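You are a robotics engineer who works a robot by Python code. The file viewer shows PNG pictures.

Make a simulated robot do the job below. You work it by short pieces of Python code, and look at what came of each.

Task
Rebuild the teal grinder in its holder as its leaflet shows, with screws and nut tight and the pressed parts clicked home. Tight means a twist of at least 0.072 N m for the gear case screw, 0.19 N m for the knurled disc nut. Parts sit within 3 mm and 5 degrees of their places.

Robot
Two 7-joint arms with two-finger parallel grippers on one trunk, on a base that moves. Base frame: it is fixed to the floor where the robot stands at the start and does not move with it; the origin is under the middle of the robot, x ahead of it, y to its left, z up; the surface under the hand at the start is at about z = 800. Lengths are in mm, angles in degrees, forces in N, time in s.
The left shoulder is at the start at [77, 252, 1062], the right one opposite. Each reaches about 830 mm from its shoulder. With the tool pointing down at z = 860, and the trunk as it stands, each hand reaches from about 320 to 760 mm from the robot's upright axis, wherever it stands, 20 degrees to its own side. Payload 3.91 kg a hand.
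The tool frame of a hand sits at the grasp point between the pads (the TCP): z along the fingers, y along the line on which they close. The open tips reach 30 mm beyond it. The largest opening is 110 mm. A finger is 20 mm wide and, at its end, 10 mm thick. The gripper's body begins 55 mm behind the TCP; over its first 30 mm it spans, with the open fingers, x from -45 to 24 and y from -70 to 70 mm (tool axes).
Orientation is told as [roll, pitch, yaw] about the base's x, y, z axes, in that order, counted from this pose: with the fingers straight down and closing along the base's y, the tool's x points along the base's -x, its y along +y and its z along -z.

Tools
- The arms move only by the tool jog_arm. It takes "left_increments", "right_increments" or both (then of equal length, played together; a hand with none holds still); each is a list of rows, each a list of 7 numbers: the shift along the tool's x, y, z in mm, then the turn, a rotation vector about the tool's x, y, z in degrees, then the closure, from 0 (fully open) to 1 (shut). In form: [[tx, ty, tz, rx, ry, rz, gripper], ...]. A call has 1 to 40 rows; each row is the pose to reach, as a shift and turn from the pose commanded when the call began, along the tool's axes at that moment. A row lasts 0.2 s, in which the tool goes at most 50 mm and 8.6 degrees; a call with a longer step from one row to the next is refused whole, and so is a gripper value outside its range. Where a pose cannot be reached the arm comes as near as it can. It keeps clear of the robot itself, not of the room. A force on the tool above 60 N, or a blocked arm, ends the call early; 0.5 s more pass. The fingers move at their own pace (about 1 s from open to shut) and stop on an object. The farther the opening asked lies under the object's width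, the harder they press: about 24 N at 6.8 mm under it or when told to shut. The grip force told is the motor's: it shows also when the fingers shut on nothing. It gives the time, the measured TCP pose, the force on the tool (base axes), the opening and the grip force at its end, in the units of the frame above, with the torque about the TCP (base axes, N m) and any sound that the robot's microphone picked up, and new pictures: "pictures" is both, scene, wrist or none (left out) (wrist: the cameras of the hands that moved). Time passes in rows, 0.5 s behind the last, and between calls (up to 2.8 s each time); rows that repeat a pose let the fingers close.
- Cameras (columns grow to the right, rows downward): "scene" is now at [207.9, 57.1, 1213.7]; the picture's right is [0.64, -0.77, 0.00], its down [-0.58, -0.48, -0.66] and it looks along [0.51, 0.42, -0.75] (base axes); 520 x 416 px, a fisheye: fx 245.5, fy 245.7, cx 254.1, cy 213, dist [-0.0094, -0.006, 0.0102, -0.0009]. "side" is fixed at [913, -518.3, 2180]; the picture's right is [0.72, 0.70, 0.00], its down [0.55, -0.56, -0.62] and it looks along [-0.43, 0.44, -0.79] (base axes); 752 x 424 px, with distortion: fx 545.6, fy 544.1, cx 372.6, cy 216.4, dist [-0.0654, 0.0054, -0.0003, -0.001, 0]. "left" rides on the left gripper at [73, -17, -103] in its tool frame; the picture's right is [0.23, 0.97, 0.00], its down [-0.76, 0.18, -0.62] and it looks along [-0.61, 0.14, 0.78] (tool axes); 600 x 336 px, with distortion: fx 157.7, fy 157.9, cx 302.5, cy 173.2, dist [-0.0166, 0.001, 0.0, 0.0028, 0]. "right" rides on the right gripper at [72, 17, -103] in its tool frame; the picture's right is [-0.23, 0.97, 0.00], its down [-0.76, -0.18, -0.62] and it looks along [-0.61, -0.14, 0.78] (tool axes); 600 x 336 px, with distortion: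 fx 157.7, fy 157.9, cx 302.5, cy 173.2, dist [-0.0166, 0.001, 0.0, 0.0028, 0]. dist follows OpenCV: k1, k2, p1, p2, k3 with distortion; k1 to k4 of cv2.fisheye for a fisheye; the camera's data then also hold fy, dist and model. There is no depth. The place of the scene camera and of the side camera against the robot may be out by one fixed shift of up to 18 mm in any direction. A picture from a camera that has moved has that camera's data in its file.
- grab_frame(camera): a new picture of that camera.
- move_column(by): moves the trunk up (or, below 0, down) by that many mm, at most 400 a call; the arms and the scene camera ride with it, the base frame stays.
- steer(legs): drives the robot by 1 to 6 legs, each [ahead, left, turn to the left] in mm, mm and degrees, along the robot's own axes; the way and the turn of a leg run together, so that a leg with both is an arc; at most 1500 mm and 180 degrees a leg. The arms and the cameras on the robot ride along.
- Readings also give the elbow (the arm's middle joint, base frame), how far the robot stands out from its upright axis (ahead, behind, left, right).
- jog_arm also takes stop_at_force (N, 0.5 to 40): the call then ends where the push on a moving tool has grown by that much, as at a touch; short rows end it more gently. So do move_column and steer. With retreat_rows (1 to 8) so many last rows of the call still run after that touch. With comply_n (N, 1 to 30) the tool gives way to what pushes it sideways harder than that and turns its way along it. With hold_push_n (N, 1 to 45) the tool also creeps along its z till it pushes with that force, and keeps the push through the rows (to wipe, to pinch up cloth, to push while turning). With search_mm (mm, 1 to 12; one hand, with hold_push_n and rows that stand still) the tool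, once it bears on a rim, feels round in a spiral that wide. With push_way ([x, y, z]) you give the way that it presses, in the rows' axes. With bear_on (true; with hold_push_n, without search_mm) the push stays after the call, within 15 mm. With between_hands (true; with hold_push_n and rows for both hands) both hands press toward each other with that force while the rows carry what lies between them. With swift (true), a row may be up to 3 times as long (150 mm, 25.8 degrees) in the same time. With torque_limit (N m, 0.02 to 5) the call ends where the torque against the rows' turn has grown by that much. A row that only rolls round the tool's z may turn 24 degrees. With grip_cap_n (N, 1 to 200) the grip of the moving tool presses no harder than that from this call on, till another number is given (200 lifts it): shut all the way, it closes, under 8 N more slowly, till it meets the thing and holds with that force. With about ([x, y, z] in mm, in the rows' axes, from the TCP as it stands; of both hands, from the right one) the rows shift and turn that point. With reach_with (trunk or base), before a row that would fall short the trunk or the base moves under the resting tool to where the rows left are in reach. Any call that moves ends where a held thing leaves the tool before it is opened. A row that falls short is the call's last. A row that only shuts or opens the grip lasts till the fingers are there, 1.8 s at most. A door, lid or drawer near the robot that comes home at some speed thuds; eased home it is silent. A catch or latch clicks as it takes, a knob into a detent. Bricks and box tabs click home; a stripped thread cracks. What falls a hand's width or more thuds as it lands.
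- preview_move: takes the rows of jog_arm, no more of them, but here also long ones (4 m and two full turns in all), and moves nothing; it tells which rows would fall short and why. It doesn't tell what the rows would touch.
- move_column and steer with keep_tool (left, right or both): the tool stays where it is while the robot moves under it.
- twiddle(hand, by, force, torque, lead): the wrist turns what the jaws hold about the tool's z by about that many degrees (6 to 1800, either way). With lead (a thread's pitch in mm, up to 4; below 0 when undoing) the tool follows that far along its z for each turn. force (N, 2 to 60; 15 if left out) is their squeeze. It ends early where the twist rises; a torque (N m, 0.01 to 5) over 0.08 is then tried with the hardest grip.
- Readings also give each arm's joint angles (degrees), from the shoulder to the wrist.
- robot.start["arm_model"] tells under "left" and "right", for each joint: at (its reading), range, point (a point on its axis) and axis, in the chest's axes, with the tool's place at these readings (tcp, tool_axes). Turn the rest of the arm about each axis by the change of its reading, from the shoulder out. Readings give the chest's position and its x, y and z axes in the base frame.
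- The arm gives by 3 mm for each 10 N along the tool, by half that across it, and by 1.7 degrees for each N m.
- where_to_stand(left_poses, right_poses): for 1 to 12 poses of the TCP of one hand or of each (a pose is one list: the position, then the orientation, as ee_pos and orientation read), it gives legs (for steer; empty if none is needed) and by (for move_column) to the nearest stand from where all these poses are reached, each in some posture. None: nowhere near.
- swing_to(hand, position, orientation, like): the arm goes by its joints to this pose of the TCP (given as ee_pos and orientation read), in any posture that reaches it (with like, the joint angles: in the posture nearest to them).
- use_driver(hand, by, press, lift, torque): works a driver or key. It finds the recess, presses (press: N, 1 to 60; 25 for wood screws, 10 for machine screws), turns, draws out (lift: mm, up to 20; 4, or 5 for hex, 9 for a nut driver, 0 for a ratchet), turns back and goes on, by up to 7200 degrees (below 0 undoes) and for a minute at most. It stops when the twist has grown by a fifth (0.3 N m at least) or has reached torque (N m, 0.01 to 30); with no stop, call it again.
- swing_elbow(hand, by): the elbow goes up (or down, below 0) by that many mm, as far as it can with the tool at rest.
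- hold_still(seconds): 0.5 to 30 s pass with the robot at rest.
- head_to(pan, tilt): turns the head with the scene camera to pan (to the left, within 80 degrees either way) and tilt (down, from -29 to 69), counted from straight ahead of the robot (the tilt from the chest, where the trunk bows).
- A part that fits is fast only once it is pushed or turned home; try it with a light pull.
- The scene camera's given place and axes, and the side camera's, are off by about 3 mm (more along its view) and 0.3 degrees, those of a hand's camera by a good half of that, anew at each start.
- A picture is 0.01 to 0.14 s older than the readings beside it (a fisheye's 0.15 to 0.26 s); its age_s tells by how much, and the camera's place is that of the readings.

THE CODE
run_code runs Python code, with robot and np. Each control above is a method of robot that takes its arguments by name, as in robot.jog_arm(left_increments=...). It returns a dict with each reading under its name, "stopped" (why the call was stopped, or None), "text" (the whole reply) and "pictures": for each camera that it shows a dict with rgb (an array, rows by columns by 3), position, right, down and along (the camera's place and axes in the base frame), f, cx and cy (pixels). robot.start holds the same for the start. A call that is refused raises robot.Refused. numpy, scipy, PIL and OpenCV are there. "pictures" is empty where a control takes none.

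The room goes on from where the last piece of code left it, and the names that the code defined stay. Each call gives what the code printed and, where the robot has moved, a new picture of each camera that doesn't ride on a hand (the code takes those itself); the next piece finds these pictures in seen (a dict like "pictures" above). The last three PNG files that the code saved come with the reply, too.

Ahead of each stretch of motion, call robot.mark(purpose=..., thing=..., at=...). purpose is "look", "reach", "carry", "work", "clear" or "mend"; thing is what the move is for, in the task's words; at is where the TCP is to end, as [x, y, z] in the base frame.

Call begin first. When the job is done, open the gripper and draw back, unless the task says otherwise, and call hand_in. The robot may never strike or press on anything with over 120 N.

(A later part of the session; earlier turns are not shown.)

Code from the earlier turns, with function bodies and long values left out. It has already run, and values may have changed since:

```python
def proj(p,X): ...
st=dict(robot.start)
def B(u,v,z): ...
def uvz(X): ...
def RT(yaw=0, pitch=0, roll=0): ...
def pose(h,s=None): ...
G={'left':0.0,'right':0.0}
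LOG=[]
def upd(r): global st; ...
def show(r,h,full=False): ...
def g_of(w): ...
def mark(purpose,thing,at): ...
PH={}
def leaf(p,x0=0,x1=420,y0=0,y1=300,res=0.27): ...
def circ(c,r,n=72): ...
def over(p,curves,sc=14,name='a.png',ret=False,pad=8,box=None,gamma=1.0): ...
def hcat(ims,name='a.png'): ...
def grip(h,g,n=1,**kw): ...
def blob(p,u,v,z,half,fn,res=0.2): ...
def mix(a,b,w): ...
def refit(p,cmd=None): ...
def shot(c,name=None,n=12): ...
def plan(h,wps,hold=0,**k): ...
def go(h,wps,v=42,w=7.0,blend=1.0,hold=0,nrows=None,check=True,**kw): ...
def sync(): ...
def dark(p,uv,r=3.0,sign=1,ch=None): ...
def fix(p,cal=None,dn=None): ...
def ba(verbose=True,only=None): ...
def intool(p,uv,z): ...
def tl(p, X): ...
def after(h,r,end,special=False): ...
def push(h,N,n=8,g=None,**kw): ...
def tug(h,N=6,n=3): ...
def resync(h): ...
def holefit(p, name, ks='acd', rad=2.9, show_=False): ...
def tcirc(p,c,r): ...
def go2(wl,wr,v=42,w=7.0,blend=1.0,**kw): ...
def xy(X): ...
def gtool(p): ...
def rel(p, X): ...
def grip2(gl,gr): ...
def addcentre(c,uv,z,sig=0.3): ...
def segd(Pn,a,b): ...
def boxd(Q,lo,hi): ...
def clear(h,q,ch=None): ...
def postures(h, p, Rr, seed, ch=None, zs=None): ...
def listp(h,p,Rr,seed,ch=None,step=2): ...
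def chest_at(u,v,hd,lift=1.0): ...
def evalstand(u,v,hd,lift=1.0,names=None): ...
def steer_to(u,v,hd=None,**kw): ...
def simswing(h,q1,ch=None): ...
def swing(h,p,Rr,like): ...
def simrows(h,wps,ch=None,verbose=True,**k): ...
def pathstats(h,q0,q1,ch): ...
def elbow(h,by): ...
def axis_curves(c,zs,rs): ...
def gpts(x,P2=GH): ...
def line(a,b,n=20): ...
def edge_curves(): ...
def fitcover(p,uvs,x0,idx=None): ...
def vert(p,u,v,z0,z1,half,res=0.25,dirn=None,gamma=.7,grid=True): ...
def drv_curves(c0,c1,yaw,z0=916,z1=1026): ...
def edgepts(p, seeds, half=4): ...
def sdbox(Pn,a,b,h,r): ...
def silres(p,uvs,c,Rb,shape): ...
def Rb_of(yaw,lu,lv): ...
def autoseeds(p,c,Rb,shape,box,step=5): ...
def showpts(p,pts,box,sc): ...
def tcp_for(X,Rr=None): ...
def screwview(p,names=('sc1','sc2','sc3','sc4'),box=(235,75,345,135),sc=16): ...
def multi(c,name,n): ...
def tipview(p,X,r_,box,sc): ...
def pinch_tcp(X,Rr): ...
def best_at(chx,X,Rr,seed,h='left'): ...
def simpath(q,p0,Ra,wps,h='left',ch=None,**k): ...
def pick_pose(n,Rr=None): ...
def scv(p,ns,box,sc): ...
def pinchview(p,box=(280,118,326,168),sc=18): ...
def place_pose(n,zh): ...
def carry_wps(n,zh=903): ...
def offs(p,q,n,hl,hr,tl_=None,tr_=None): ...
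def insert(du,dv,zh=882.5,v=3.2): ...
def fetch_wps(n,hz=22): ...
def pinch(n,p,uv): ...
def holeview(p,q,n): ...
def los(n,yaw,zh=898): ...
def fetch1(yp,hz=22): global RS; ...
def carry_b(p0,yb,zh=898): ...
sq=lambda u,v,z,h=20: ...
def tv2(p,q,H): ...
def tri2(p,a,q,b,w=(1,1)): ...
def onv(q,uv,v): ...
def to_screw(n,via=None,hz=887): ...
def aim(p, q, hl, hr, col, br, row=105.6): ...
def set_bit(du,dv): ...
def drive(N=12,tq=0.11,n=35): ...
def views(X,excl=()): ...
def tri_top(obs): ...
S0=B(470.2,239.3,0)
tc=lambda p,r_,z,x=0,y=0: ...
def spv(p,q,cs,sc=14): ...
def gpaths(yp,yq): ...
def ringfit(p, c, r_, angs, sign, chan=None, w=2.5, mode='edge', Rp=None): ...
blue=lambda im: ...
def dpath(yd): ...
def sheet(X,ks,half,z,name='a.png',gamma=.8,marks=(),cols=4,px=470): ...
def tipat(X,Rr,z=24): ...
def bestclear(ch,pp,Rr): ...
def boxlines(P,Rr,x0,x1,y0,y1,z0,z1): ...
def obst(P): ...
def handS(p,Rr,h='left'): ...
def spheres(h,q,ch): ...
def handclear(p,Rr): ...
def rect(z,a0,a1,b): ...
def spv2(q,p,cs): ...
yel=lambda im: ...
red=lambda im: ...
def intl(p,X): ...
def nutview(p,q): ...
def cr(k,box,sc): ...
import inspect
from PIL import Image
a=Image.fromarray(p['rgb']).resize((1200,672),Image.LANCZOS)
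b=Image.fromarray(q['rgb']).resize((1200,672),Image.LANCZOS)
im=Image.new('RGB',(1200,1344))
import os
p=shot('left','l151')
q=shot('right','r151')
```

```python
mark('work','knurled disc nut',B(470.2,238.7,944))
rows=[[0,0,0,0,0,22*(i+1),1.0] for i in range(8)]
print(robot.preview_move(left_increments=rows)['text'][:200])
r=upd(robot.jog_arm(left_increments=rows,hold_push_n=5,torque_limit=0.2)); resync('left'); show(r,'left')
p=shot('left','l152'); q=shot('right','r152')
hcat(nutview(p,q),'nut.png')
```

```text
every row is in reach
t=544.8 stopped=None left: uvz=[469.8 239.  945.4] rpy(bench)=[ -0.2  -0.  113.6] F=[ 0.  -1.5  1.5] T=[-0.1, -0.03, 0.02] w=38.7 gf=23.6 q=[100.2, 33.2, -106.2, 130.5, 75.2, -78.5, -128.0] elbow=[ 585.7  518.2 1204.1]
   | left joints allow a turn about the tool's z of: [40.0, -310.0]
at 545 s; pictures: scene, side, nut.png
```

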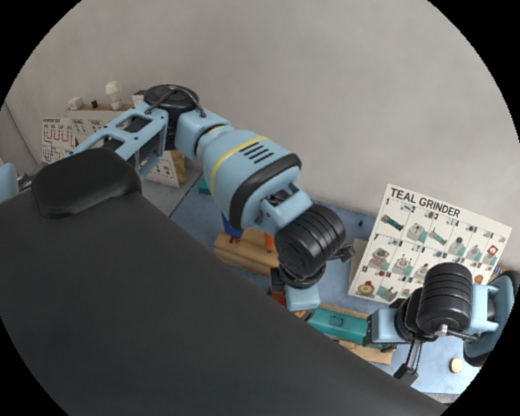

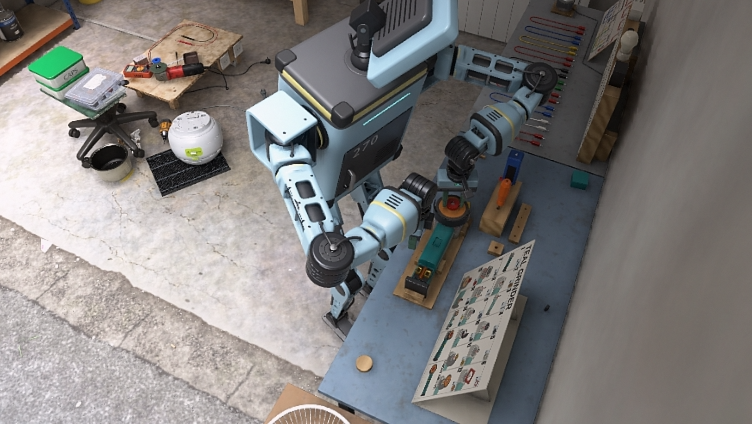

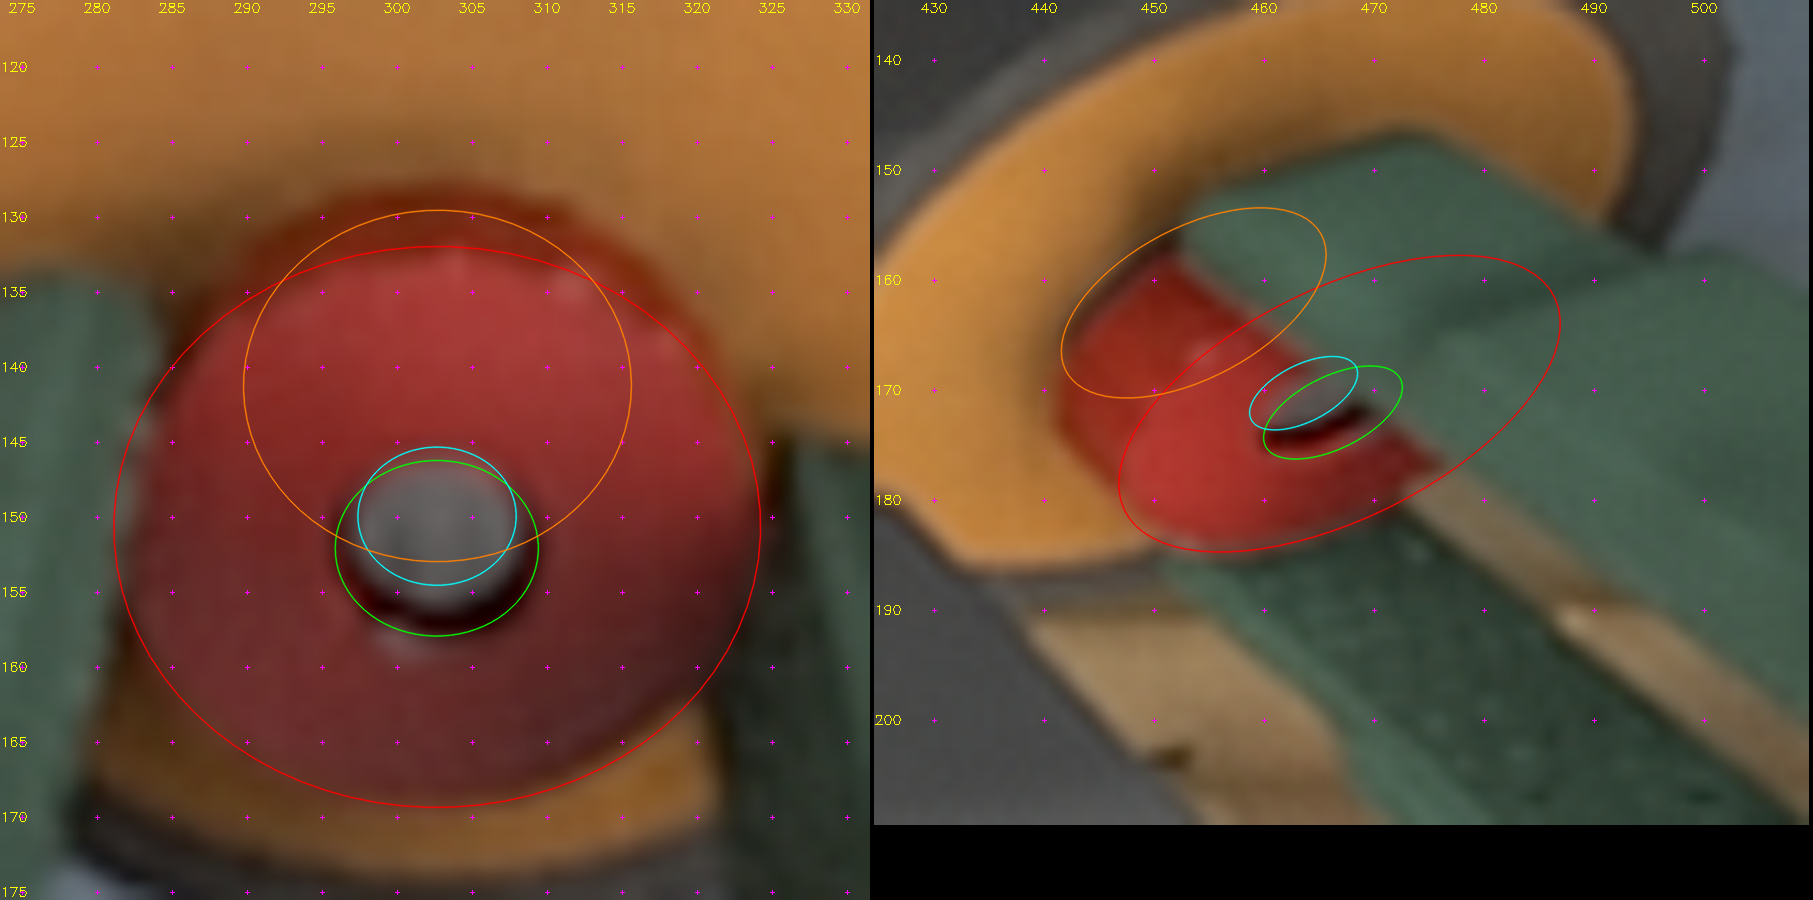

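```python
print(list(PH.keys())[-8:])
from scipy.ndimage import map_coordinates
from scipy.optimize import minimize
def shiftfit(a,b,box,chan):
    x0,y0,x1,y1=box; yy,xx=np.mgrid[y0:y1:0.5,x0:x1:0.5]
    A=chan(a['rgb'].astype(float)); Bm=chan(b['rgb'].astype(float))
    fa=map_coordinates(A,[yy,xx],order=3); fa=(fa-fa.mean())/fa.std()
    def c(d):
        fb=map_coordinates(Bm,[yy+d[1],xx+d[0]],order=3); fb=(fb-fb.mean())/fb.std(); return ((fa-fb)**2).mean()
    r=minimize(c,[0,0],method='Nelder-Mead',options=dict(initial_simplex=[[0,0],[.5,0],[0,.5]],xatol=.005)); return r.x.round(2),round(r.fun,3)
a,b=PH['r151'],PH['r152']
rg=lambda I:I[...,0]-I[...,1]; lum=lambda I:I.sum(-1)
print('nut lower edge',shiftfit(a,b,(440,176,466,188),rg))
print('hole',shiftfit(a,b,(458,172,470,179),lum))
print('disc edge',shiftfit(a,b,(440,130,495,146),rg), 'body',shiftfit(a,b,(330,125,400,165),lum))
for z in (923.7,922.7): print(proj(a,S0+[0,0,z]))
```

```text
['l146', 'r146', 'l150', 'r150', 'l151', 'r151', 'l152', 'r152']
nut lower edge (array([ 0.78, -0.41]), np.float64(0.009))
hole (array([ 0.37, -0.62]), np.float64(0.105))
disc edge (array([ 0.28, -0.27]), np.float64(0.003)) body (array([-0.15, -0.18]), np.float64(0.045))
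[[466.04954167 172.53621524]]
[[465.37333259 172.0084284 ]]
at 545 s; pictures: none, as the robot has not moved
```

```python
mark('work','knurled disc nut',B(470.2,238.9,937))
r=upd(robot.twiddle(hand='left',by=1800,force=15,torque=0.26,lead=1.5)); resync('left'); G['left']=g_of(st['left_gripper_width']); show(r,'left')
p=shot('left','l153'); q=shot('right','r153')
hcat(nutview(p,q),'nut.png')
```

```text
t=612.9 stopped=None left: uvz=[469.9 238.4 945.6] rpy(bench)=[-0.1 -0.2 93.8] F=[ 0.4 -0.3 -0.8] T=[-0.01, 0.01, 0.0] w=58.6 gf=0.0 q=[84.9, 34.9, -90.4, 130.3, 70.7, -91.7, -151.9] elbow=[ 568.1  528.4 1137.6]
   | fingers rolled: 1100.0
   | strokes: 7
at 613 s; pictures: scene, side, nut.png
```

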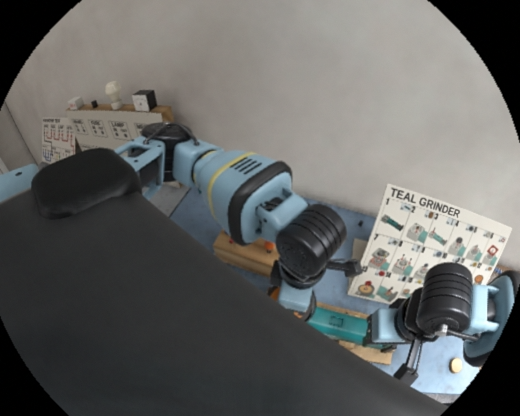

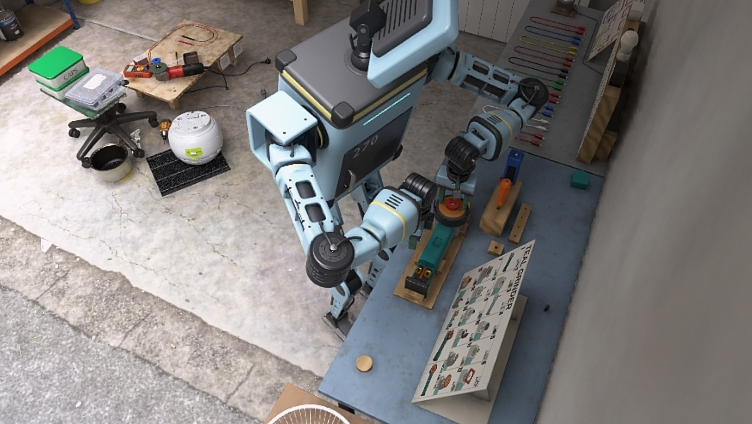

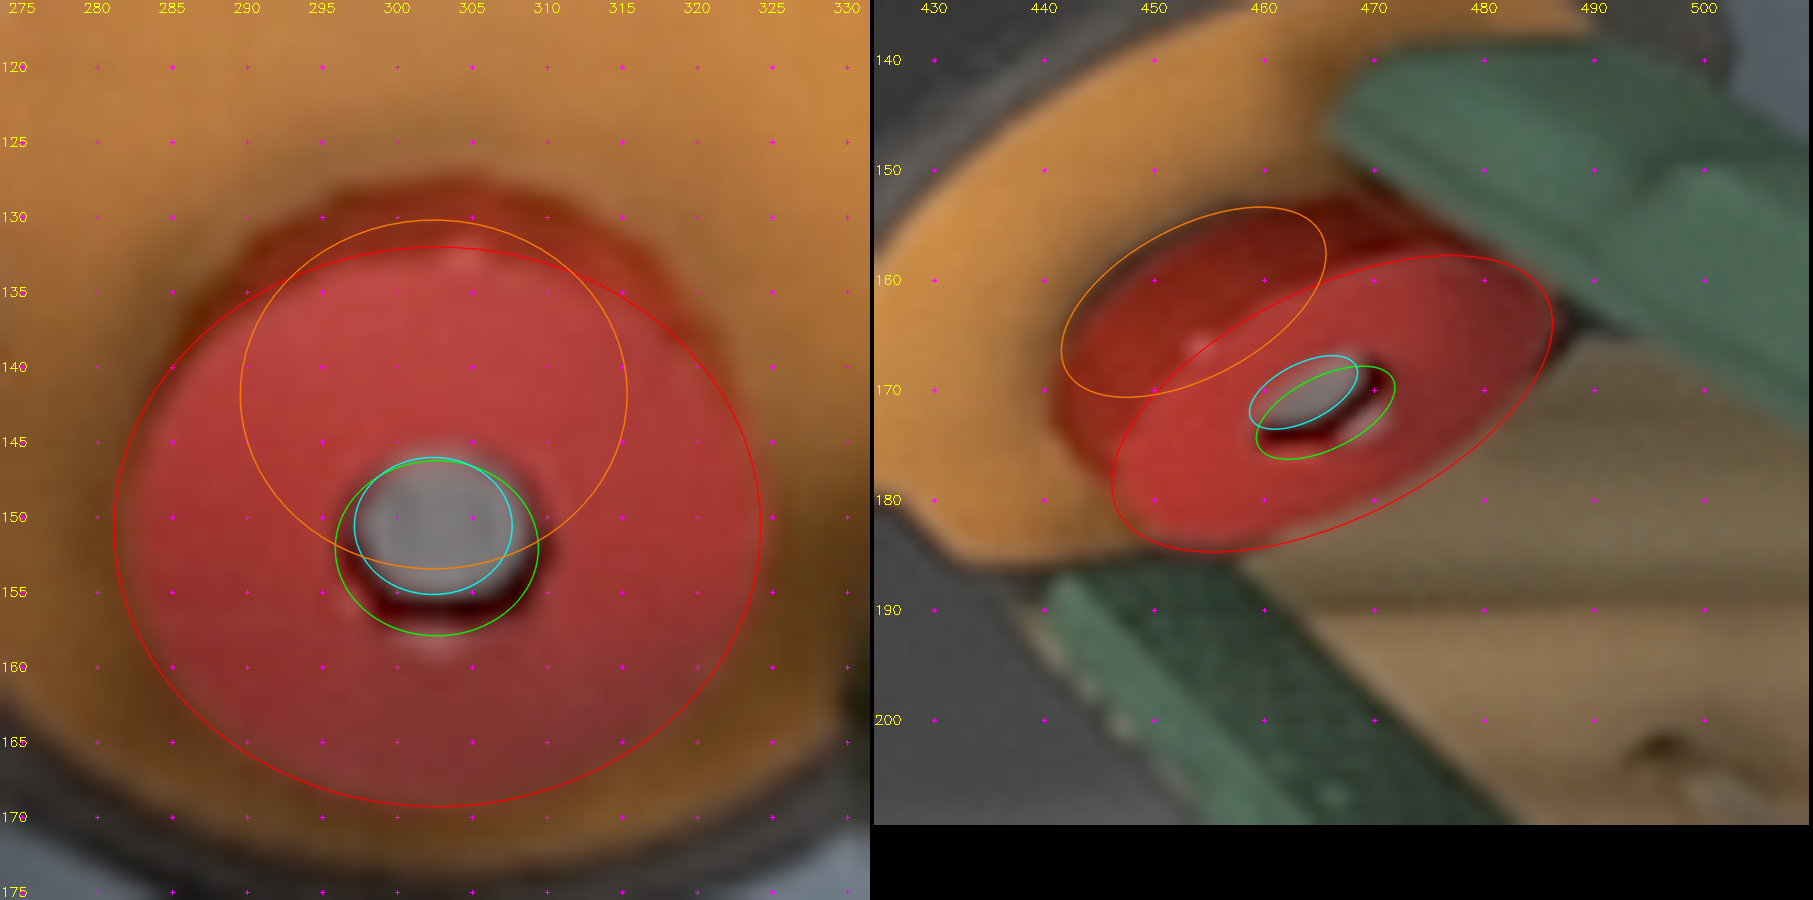

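```python
print(r['text'])
from PIL import Image
def crop(k,box,s): 
    return np.array(Image.fromarray(PH[k]['rgb']).crop(box).resize(((box[2]-box[0])*s,(box[3]-box[1])*s),Image.BICUBIC))
ims=[crop(k,(395,105,515,210),5) for k in ['r143','r146','r151','r152','r153']]
hcat(ims[:3],'a.png'); hcat(ims[3:],'b.png')
print([k for k in PH if 'leaf' in k.lower()], list(PH.keys())[:60])
```

```text
time: 612.9
left_ee_pos: [366.7, 378.4, 945.6]
left_orientation: [-0.1, -0.2, 112.8]
left_contact_force: [0.5, -0.1, -0.8]
left_mean force: [0.08, -0.03, 0.1]
left_torque: [-0.01, 0.01, 0.0]
left_gripper_width: 58.6
left_gripper_force: 0.0
left_joint angles: [84.9, 34.9, -90.4, 130.3, 70.7, -91.7, -151.9]
left_elbow: [365.1, 684.6, 1137.6]
right_ee_pos: [381.7, 186.0, 963.8]
right_orientation: [-0.1, 0.1, 28.9]
right_contact_force: [-0.6, -0.1, 0.6]
right_mean force: [0.0, -0.18, 0.1]
right_torque: [-0.01, -0.04, -0.02]
right_gripper_width: 32.7
right_gripper_force: 0.1
right_joint angles: [95.7, 29.4, -96.9, 125.9, -102.3, 85.6, -111.5]
right_elbow: [391.9, -117.2, 1186.6]
trunk travel left (down, up): [-485.0, 29.0]
robot x, y, heading: [65.3, 268.6, -0.3]
stands out: [397.0, 280.0, 479.0, 452.0]
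chest position: [72.7, 270.5, 1237.3]
chest axes: [[0.9699, -0.0025, -0.2433], [0.0026, 1.0, 0.0], [0.2433, -0.0006, 0.9699]]
head pan, tilt: [39.5, 49.0]
fingers rolled: 1100.0
strokes: 7
[] ['scene0', 'side0', 'left0', 'right0', 'r1', 's1', 'd1', 'r2', 's2', 'd2', 'r3', 'r4', 'r5', 's5', 'r6', 'l6', 's6', 'r7', 'r8', 'r9', 'r10', 'r11', 'r12', 'r13', 'r14', 'r15', 'r16', 'r17', 'r18', 'l18', 'r19', 'r20', 'r21', 'r22', 's22', 'd22', 'r23', 'r24', 'l24', 'r25', 'l25', 'r26', 'r27', 'l27', 'r28', 'l28', 'r29', 'l29', 'r30', 'l30', 's30', 'r31', 'l31', 'r32', 'l32', 'r33', 'r34', 'd34', 'l35', 'r35']
at 613 s; pictures: a.png, b.png
```

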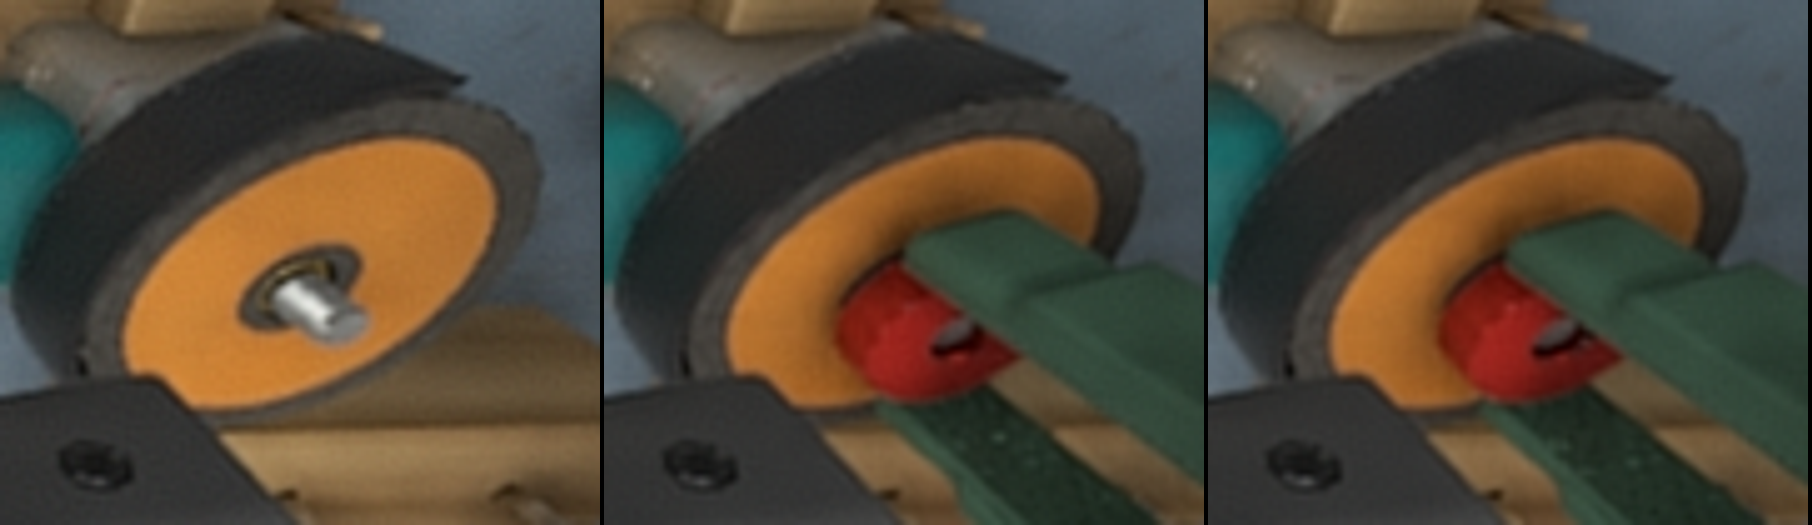

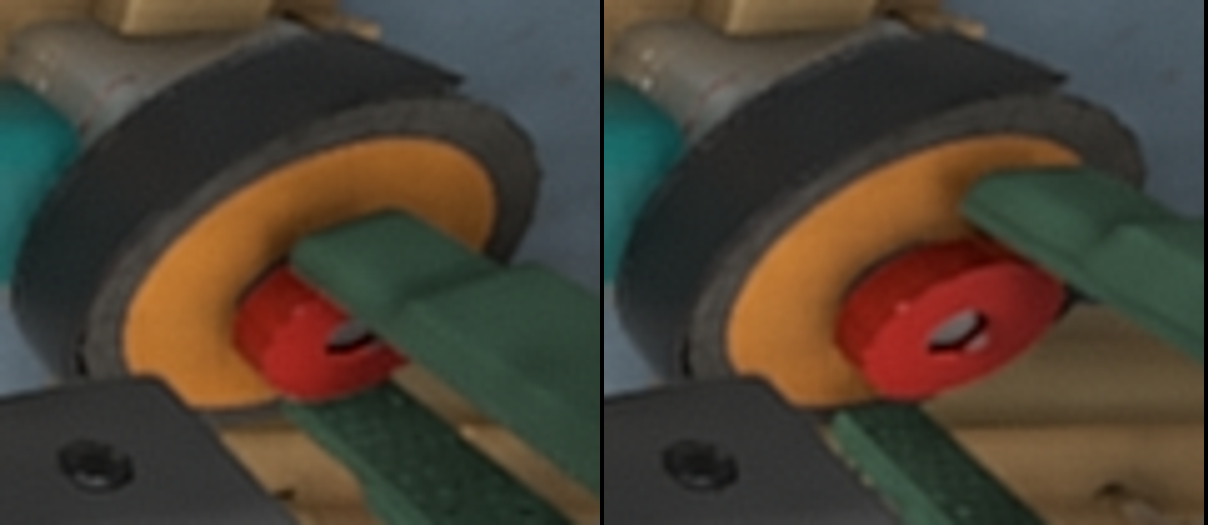

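```python
TL=B(725.2,100,1069);BL=B(573.3,96.6,813);BR=B(580,-318.6,812.6)
ex=(BR-BL)/np.linalg.norm(BR-BL);ey=(BL-TL);ey-=ex*(ey@ex);ey/=np.linalg.norm(ey)
def score(p,x,y):
    X=TL+ex*x+ey*y
    d=X-np.array(p['position'])
    if d@np.array(p['along'])<=0: return 0
    n=np.cross(ex,ey)
    uv=proj(p,np.array([X,X+ex,X+ey])); H,W=p['rgb'].shape[:2]
    if not(10<uv[0,0]<W-10 and 10<uv[0,1]<H-10): return 0
    J=np.array([uv[1]-uv[0],uv[2]-uv[0]]); s=np.linalg.svd(J)[1]
    px=p['rgb'][int(uv[0,1]),int(uv[0,0])]
    return s[1],uv[0].round(),px
for (x,y) in [(40,255),(110,255),(180,255),(250,255)]:
    L=[]
    for k,p in PH.items():
        s=score(p,x,y)
        if s!=0 and not(k[0] in 'lr' and s[1][1]>185): L.append((round(s[0],2),k,s[1].tolist()))
    L.sort(reverse=True); print(x,y,L[:12])
```

```text
40 255 [(np.float64(1.13), 'r9', [44.0, 125.0]), (np.float64(1.13), 'r10', [42.0, 125.0]), (np.float64(1.12), 'r19', [47.0, 127.0]), (np.float64(1.12), 'r12', [46.0, 124.0]), (np.float64(1.11), 'r8', [48.0, 124.0]), (np.float64(1.1), 'r11', [50.0, 123.0]), (np.float64(1.09), 'r20', [53.0, 126.0]), (np.float64(1.09), 'r16', [52.0, 125.0]), (np.float64(1.06), 'r17', [59.0, 124.0]), (np.float64(1.05), 'r21', [63.0, 122.0]), (np.float64(1.05), 'r15', [62.0, 121.0]), (np.float64(1.04), 'r14', [62.0, 121.0])]
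110 255 [(np.float64(0.91), 'r1', [484.0, 118.0]), (np.float64(0.8), 'r26', [52.0, 136.0]), (np.float64(0.8), 'r25', [52.0, 136.0]), (np.float64(0.78), 'r33', [60.0, 161.0]), (np.float64(0.77), 'r32', [65.0, 162.0]), (np.float64(0.76), 'r31', [68.0, 161.0]), (np.float64(0.72), 'r23', [23.0, 108.0]), (np.float64(0.68), 'r6', [128.0, 100.0]), (np.float64(0.68), 'r24', [88.0, 126.0]), (np.float64(0.63), 'r22', [63.0, 97.0]), (np.float64(0.56), 'r30', [126.0, 132.0]), (np.float64(0.5), 'r55', [285.0, 181.0])]
180 255 [(np.float64(0.83), 'r1', [411.0, 141.0]), (np.float64(0.73), 'r6', [59.0, 64.0]), (np.float64(0.71), 'r24', [18.0, 102.0]), (np.float64(0.56), 'r30', [73.0, 117.0]), (np.float64(0.47), 's2', [347.0, 202.0]), (np.float64(0.47), 's1', [347.0, 202.0]), (np.float64(0.47), 'r55', [248.0, 183.0]), (np.float64(0.47), 'r54', [248.0, 183.0]), (np.float64(0.47), 'r53', [248.0, 183.0]), (np.float64(0.47), 'r52', [248.0, 183.0]), (np.float64(0.47), 'r49', [248.0, 183.0]), (np.float64(0.47), 'r48', [248.0, 183.0])]
250 255 [(np.float64(0.76), 'r1', [351.0, 160.0]), (np.float64(0.57), 'r30', [15.0, 100.0]), (np.float64(0.44), 'scene0', [378.0, 210.0]), (np.float64(0.44), 's5', [378.0, 210.0]), (np.float64(0.44), 's2', [378.0, 210.0]), (np.float64(0.44), 's1', [378.0, 210.0]), (np.float64(0.44), 'r55', [213.0, 185.0]), (np.float64(0.44), 'r54', [213.0, 185.0]), (np.float64(0.44), 'r53', [213.0, 185.0]), (np.float64(0.44), 'r52', [213.0, 185.0]), (np.float64(0.44), 'r49', [213.0, 185.0]), (np.float64(0.44), 'r48', [213.0, 185.0])]
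at 613 s; pictures: none, as the robot has not moved
```

```python
def sv(a,n): Image.fromarray(np.clip(a,0,255).astype(np.uint8)).save(n)
sv(leaf(PH['r1']),'lf1.png'); sv(leaf(PH['r24']),'lf2.png'); sv(leaf(PH['r9'],0,210,150,300,res=0.14),'lf3.png')
```

```text
at 613 s; pictures: lf1.png, lf2.png, lf3.png
```

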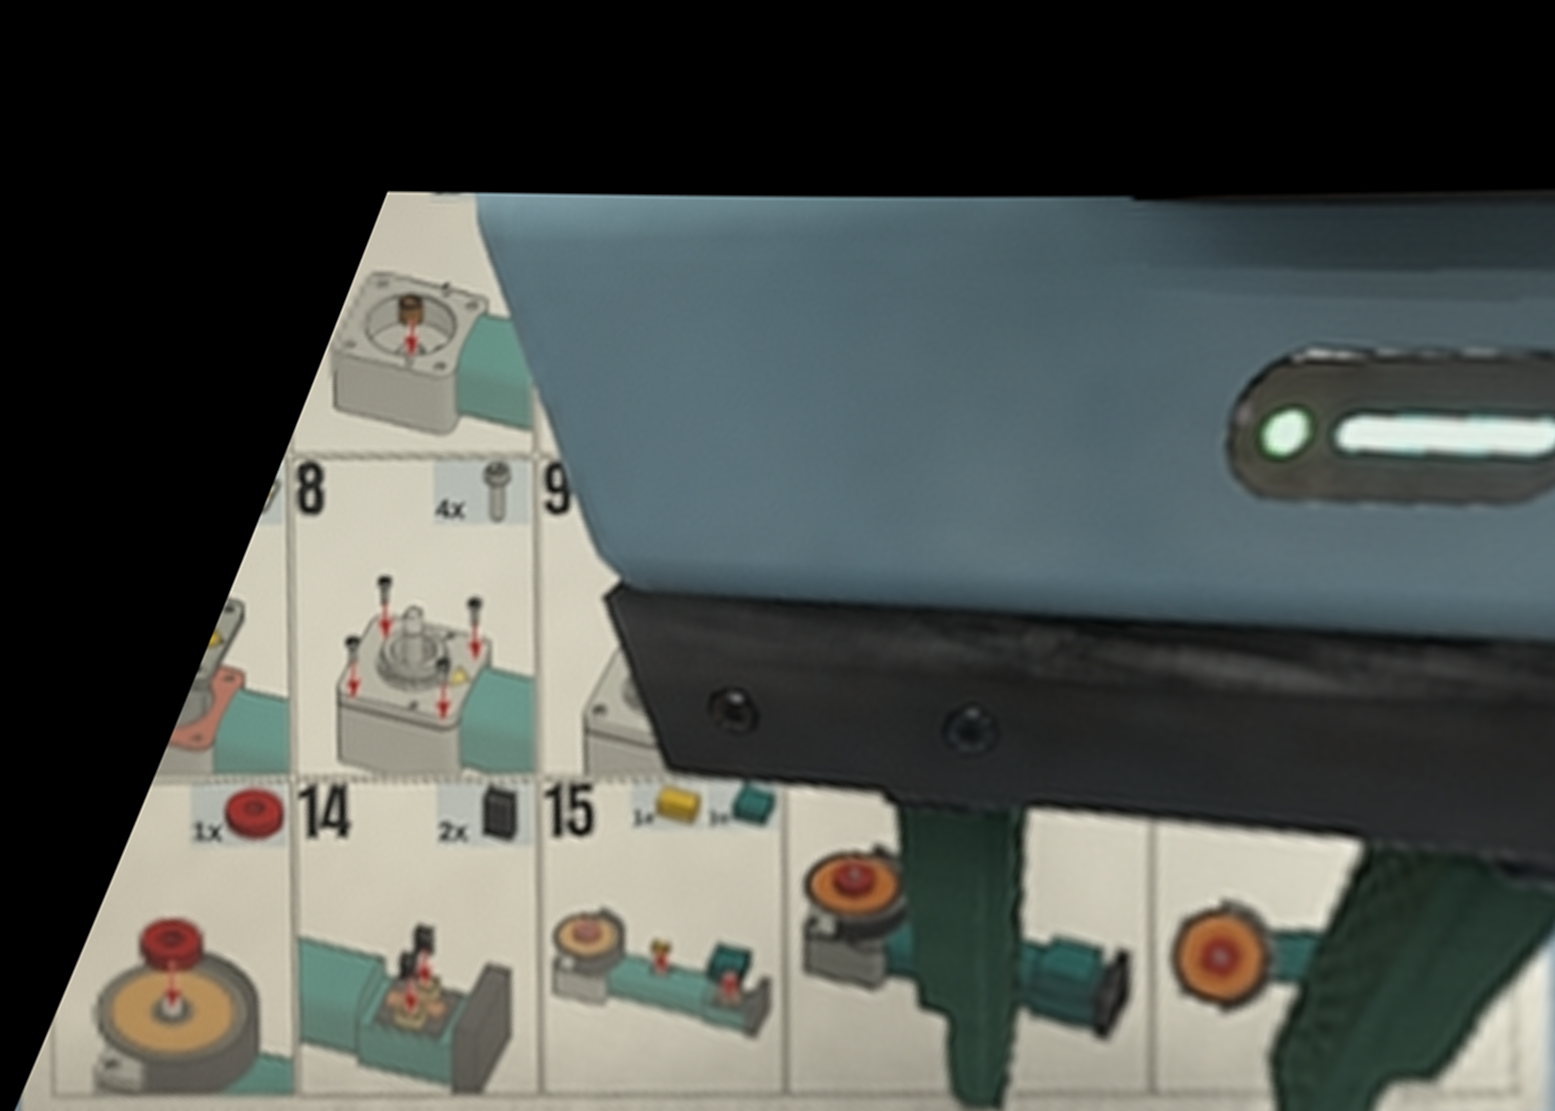

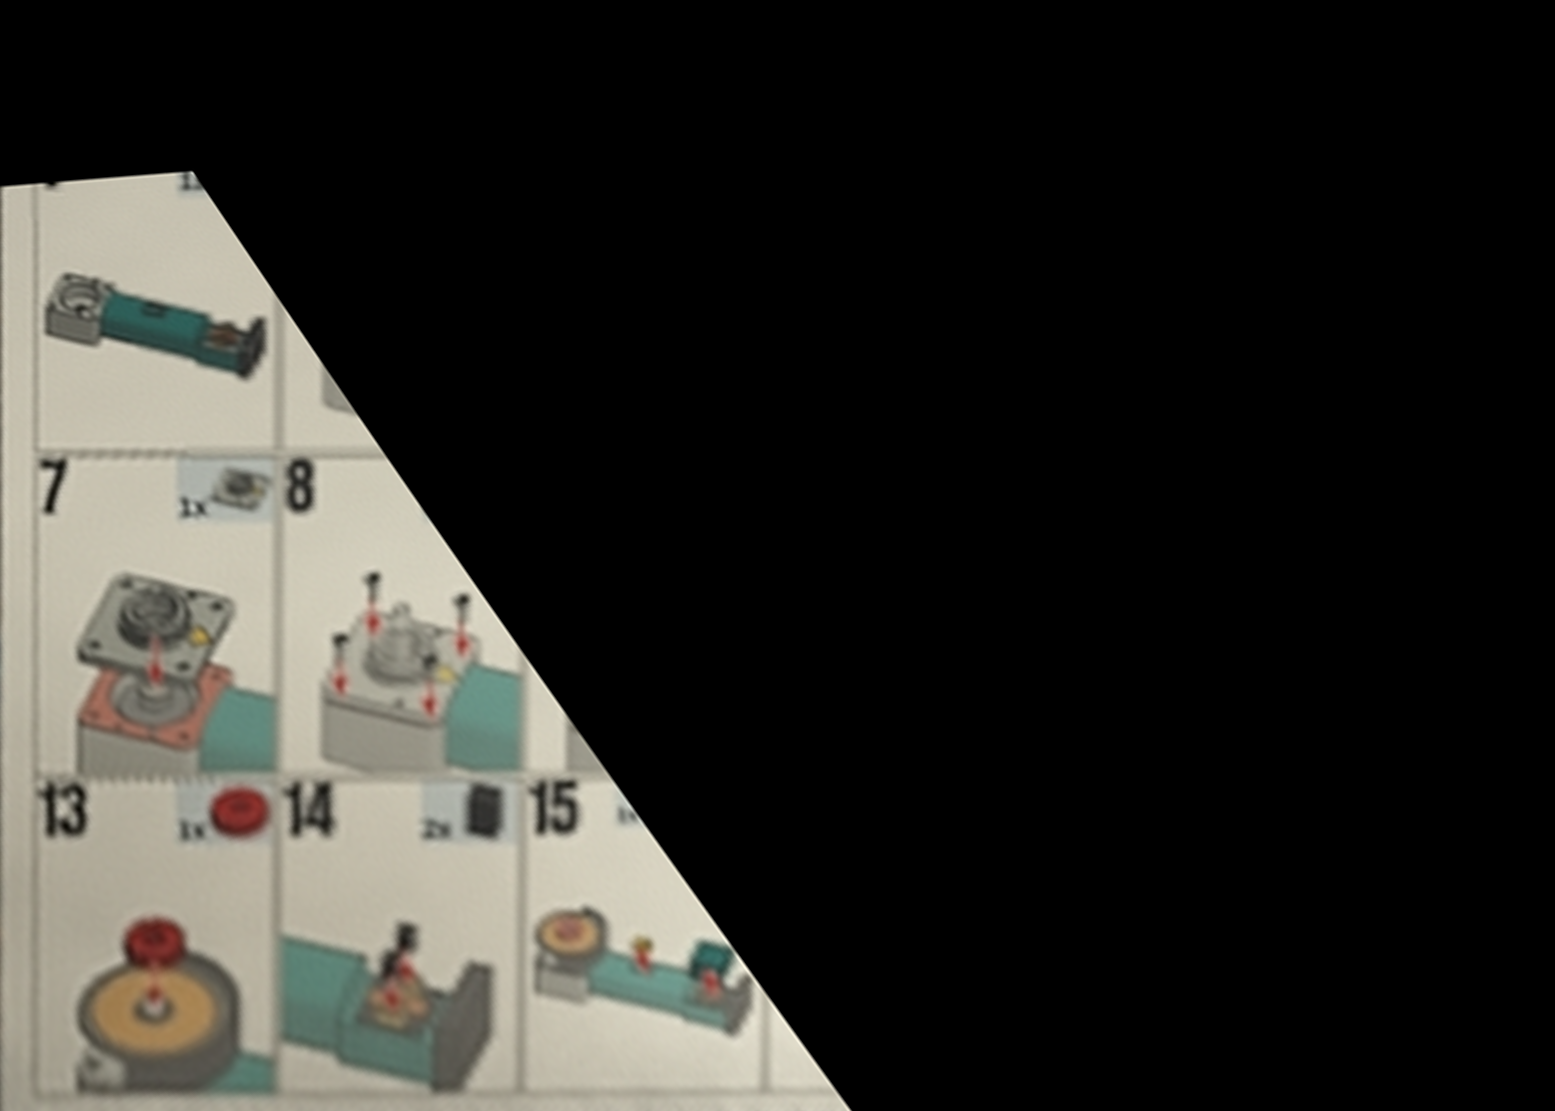

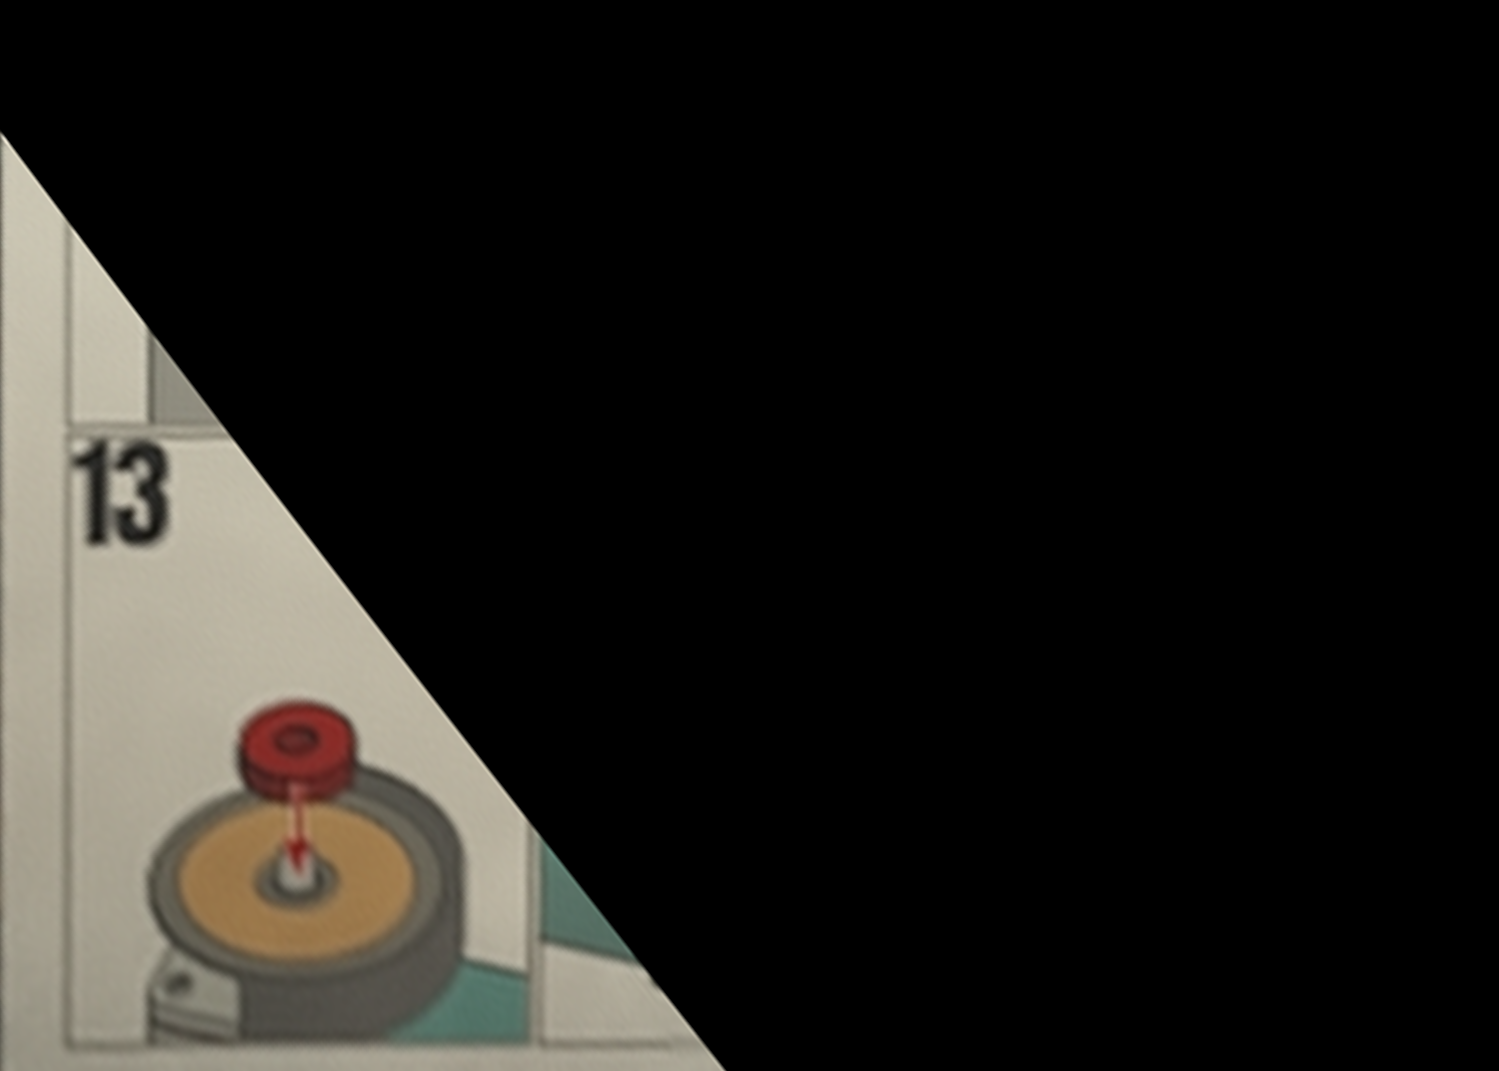

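```python
mark('mend','spindle',B(470.0,238.8,941))
Rn=pose('left')[1]; Rn=RT(93.8)
go('left',[(B(470.0,238.6,941.5),Rn,g_of(46))],v=10)
grip('left',1.0)
p0=shot('left','l154'); q0=shot('right','r154')
rows=[[0,0,-0.8*(i+1),0,0,0,1.0] for i in range(6)]
r=upd(robot.jog_arm(left_increments=rows,stop_at_force=3.5)); resync('left'); show(r,'left')
p=shot('left','l155'); q=shot('right','r155')
ims=[crop(k,(395,105,515,210),7) for k in ['r154','r155']]; hcat(ims,'a.png')
```

```text
t=613.6 stopped=None left: uvz=[468.7 239.  940.2] rpy(bench)=[-0.1 -0.2 93.8] F=[-0.4 -0.3 -0.3] T=[-0.02, 0.0, 0.02] w=46.0 gf=0.1 q=[84.4, 34.9, -90.7, 130.2, 70.1, -91.5, -151.8] elbow=[ 569.5  531.3 1132.7]
   | left joints allow a turn about the tool's z of: [20.0, -330.0]
    err [-1.3  0.4 -1.3] [ 0.22 -0.01 -0.  ] 2 rows
t=614.2 stopped=None left: uvz=[468.7 238.7 940. ] rpy(bench)=[-0.1 -0.2 93.8] F=[-0.9  0.2 -0.3] T=[-0.01, 0.02, 0.01] w=38.4 gf=24.4 q=[84.5, 35.0, -90.7, 130.1, 70.1, -91.4, -151.9] elbow=[ 570.3  529.6 1135.4]
   | left joints allow a turn about the tool's z of: [20.0, -330.0]
t=615.5 stopped=stopped in row 4 (left hand): the force on the tool changed by as much as was asked; the commanded pose now lies on the row's line, as far along as the tool got left: uvz=[470.4 239.1 942.7] rpy(bench)=[-0.2 -0.2 93.8] F=[ 0.2  0.9 -0.8] T=[-0.02, -0.02, -0.02] w=38.4 gf=24.0 q=[84.6, 35.0, -90.6, 130.3, 70.3, -91.6, -151.9] elbow=[ 570.3  529.6 1135.4]
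   | left joints allow a turn about the tool's z of: [20.0, -330.0]
   | stopped in row 4 (left hand): the force on the tool changed by as much as was asked; the commanded pose now lies on the row's line, as far along as the tool got
at 616 s; pictures: scene, side, a.png
```

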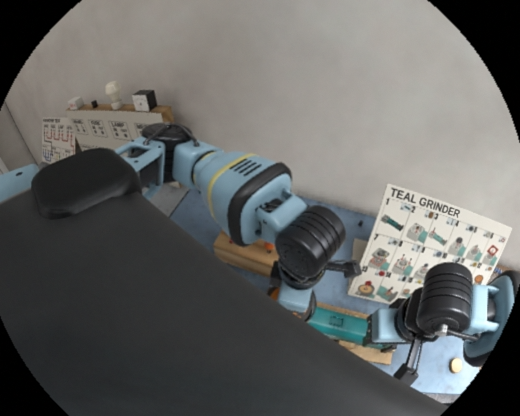

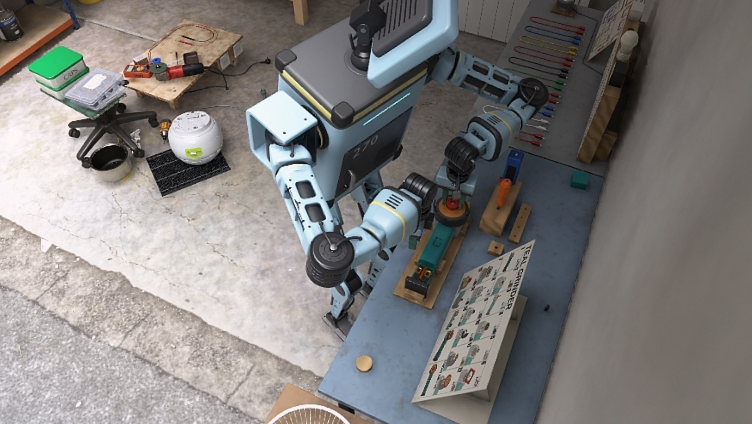

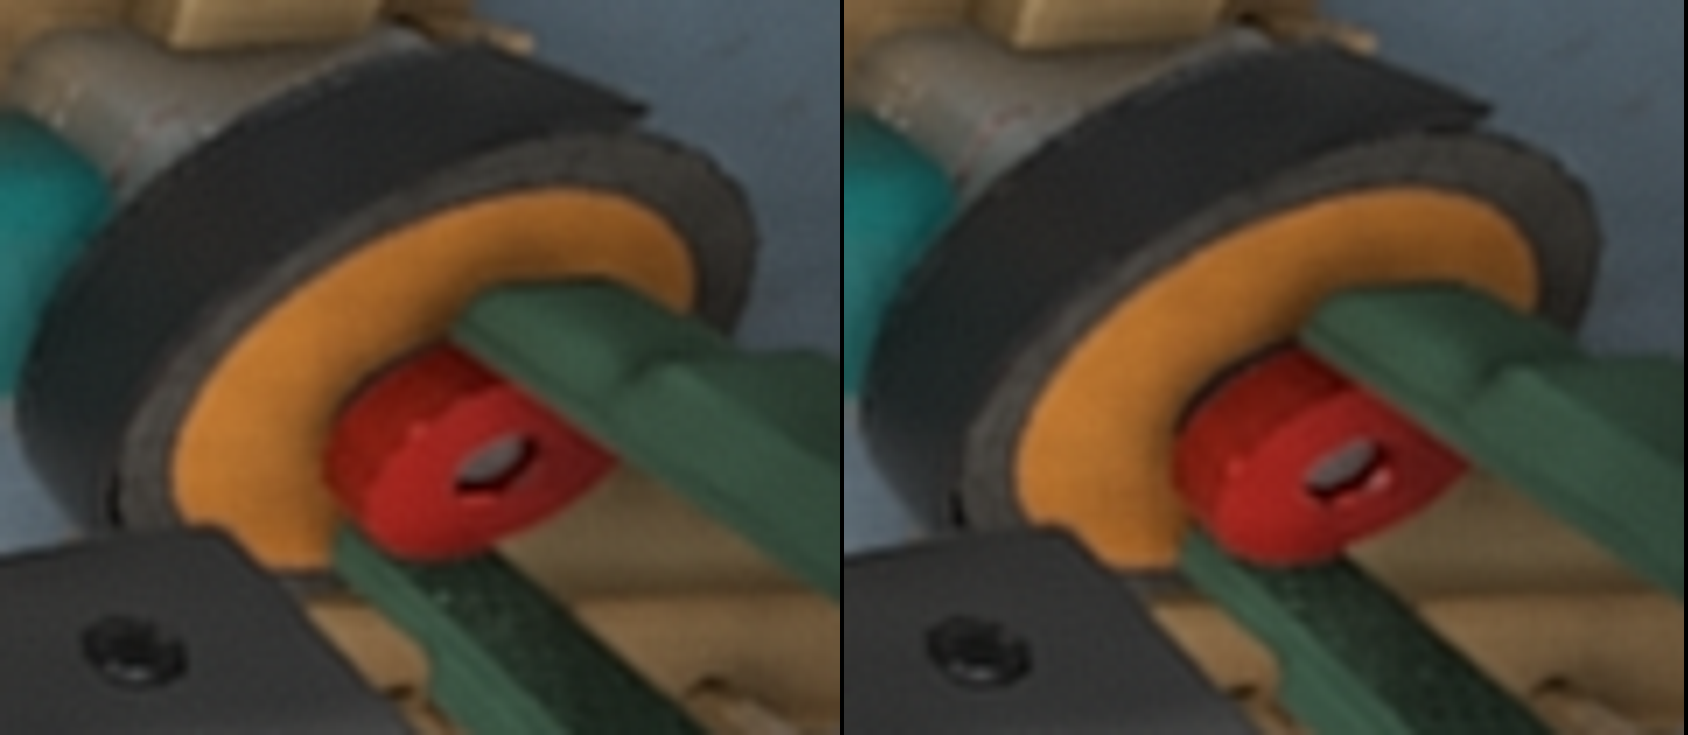

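```python
a,b=PH['r154'],PH['r155']
print('nut',shiftfit(a,b,(440,160,470,187),rg),'hole',shiftfit(a,b,(457,165,473,179),lum),'disc',shiftfit(a,b,(440,128,500,146),rg),'body',shiftfit(a,b,(330,125,400,165),lum))
mark('mend','spindle',B(470.0,238.8,940))
r=push('left',15,n=9)
q=shot('right','r156'); p=shot('left','l156'); b=q
print('nut',shiftfit(a,b,(440,160,470,187),rg),'hole',shiftfit(a,b,(457,165,473,179),lum),'disc',shiftfit(a,b,(440,128,500,146),rg),'body',shiftfit(a,b,(330,125,400,165),lum))
```

```text
nut (array([0.77, 0.73]), np.float64(0.009)) hole (array([0.66, 0.68]), np.float64(0.271)) disc (array([-0.07,  0.09]), np.float64(0.007)) body (array([-0.03, -0.08]), np.float64(0.02))
t=617.5 stopped=None left: uvz=[470.  238.  941.3] rpy(bench)=[-0.2 -0.2 93.8] F=[ 2.   3.7 16.2] T=[0.09, 0.07, -0.03] w=38.4 gf=24.4 q=[84.5, 34.9, -90.7, 130.0, 70.0, -91.5, -152.1] elbow=[ 570.3  529.6 1135.4]
   | left joints allow a turn about the tool's z of: [20.0, -330.0]
   | heard: snap
nut (array([-0.54,  0.96]), np.float64(0.008)) hole (array([-0.47,  0.98]), np.float64(0.102)) disc (array([-0.62,  0.58]), np.float64(0.007)) body (array([-0.14,  0.19]), np.float64(0.053))
at 618 s; pictures: scene, side
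```

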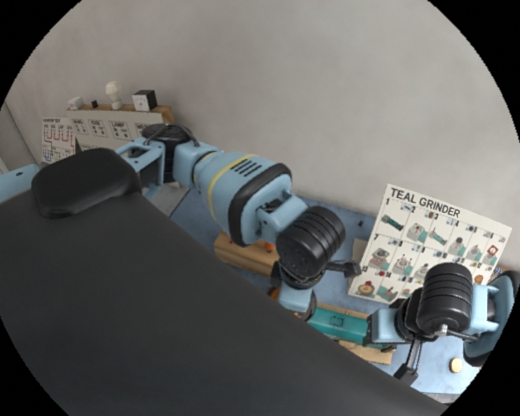

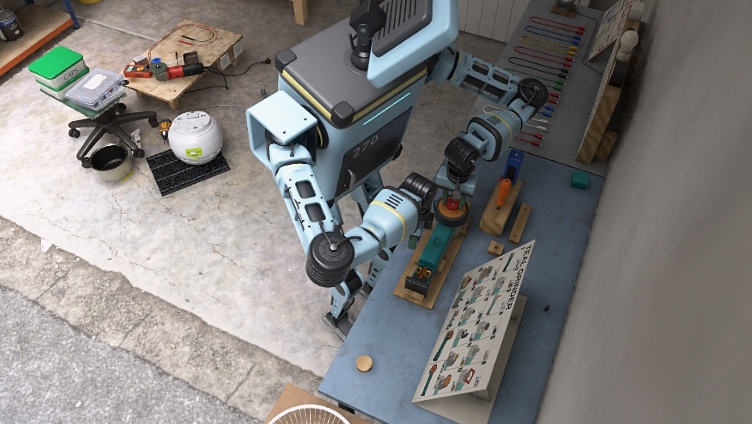

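```python
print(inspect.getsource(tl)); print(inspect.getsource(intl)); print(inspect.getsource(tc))
def nutc(k,zt):
    p=PH[k]; c=tl(p,[0,0,zt])[0]
    out=[]
    lumc=lambda I:I[...,1]+I[...,2]
    # outer top edge on the far side (away from the camera) and the hole
    Rr=p['Rt'] if 'Rt' in p else None
    return c
print(PH['l156'].keys())
ims=[]
for k,zt in [('l152',21.9),('l153',22.6),('l154',18.3),('l156',18.3)]:
    p=PH[k]; z=tl(p,[0,0,zt])[0]
    ims.append(over(p,[circ(z,6.3),circ(z,20),circ(tl(p,[0,0,zt+3.4])[0],5)],9,box=(276,122,330,178),ret=True,gamma=.8))
hcat(ims,'nut.png')
```

```text
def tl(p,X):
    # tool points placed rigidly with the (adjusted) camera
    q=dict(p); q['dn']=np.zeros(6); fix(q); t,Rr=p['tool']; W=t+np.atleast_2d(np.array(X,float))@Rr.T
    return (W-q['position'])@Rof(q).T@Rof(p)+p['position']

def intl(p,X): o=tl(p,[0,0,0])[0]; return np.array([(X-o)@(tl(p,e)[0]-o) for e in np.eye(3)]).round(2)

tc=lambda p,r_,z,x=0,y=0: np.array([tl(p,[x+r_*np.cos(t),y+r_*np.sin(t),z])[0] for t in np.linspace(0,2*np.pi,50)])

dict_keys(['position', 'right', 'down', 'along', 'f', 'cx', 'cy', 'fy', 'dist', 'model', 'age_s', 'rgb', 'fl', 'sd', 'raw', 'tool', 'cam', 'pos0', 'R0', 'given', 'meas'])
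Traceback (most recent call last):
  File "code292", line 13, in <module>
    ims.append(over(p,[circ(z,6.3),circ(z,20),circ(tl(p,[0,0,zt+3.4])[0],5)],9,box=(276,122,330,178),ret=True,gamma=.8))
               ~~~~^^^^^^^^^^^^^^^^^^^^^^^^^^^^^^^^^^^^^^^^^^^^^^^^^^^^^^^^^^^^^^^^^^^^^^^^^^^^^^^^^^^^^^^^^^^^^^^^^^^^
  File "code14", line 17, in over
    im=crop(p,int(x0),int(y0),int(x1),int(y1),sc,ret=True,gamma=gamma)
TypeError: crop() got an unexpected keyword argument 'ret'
at 618 s; pictures: none, as the robot has not moved
```

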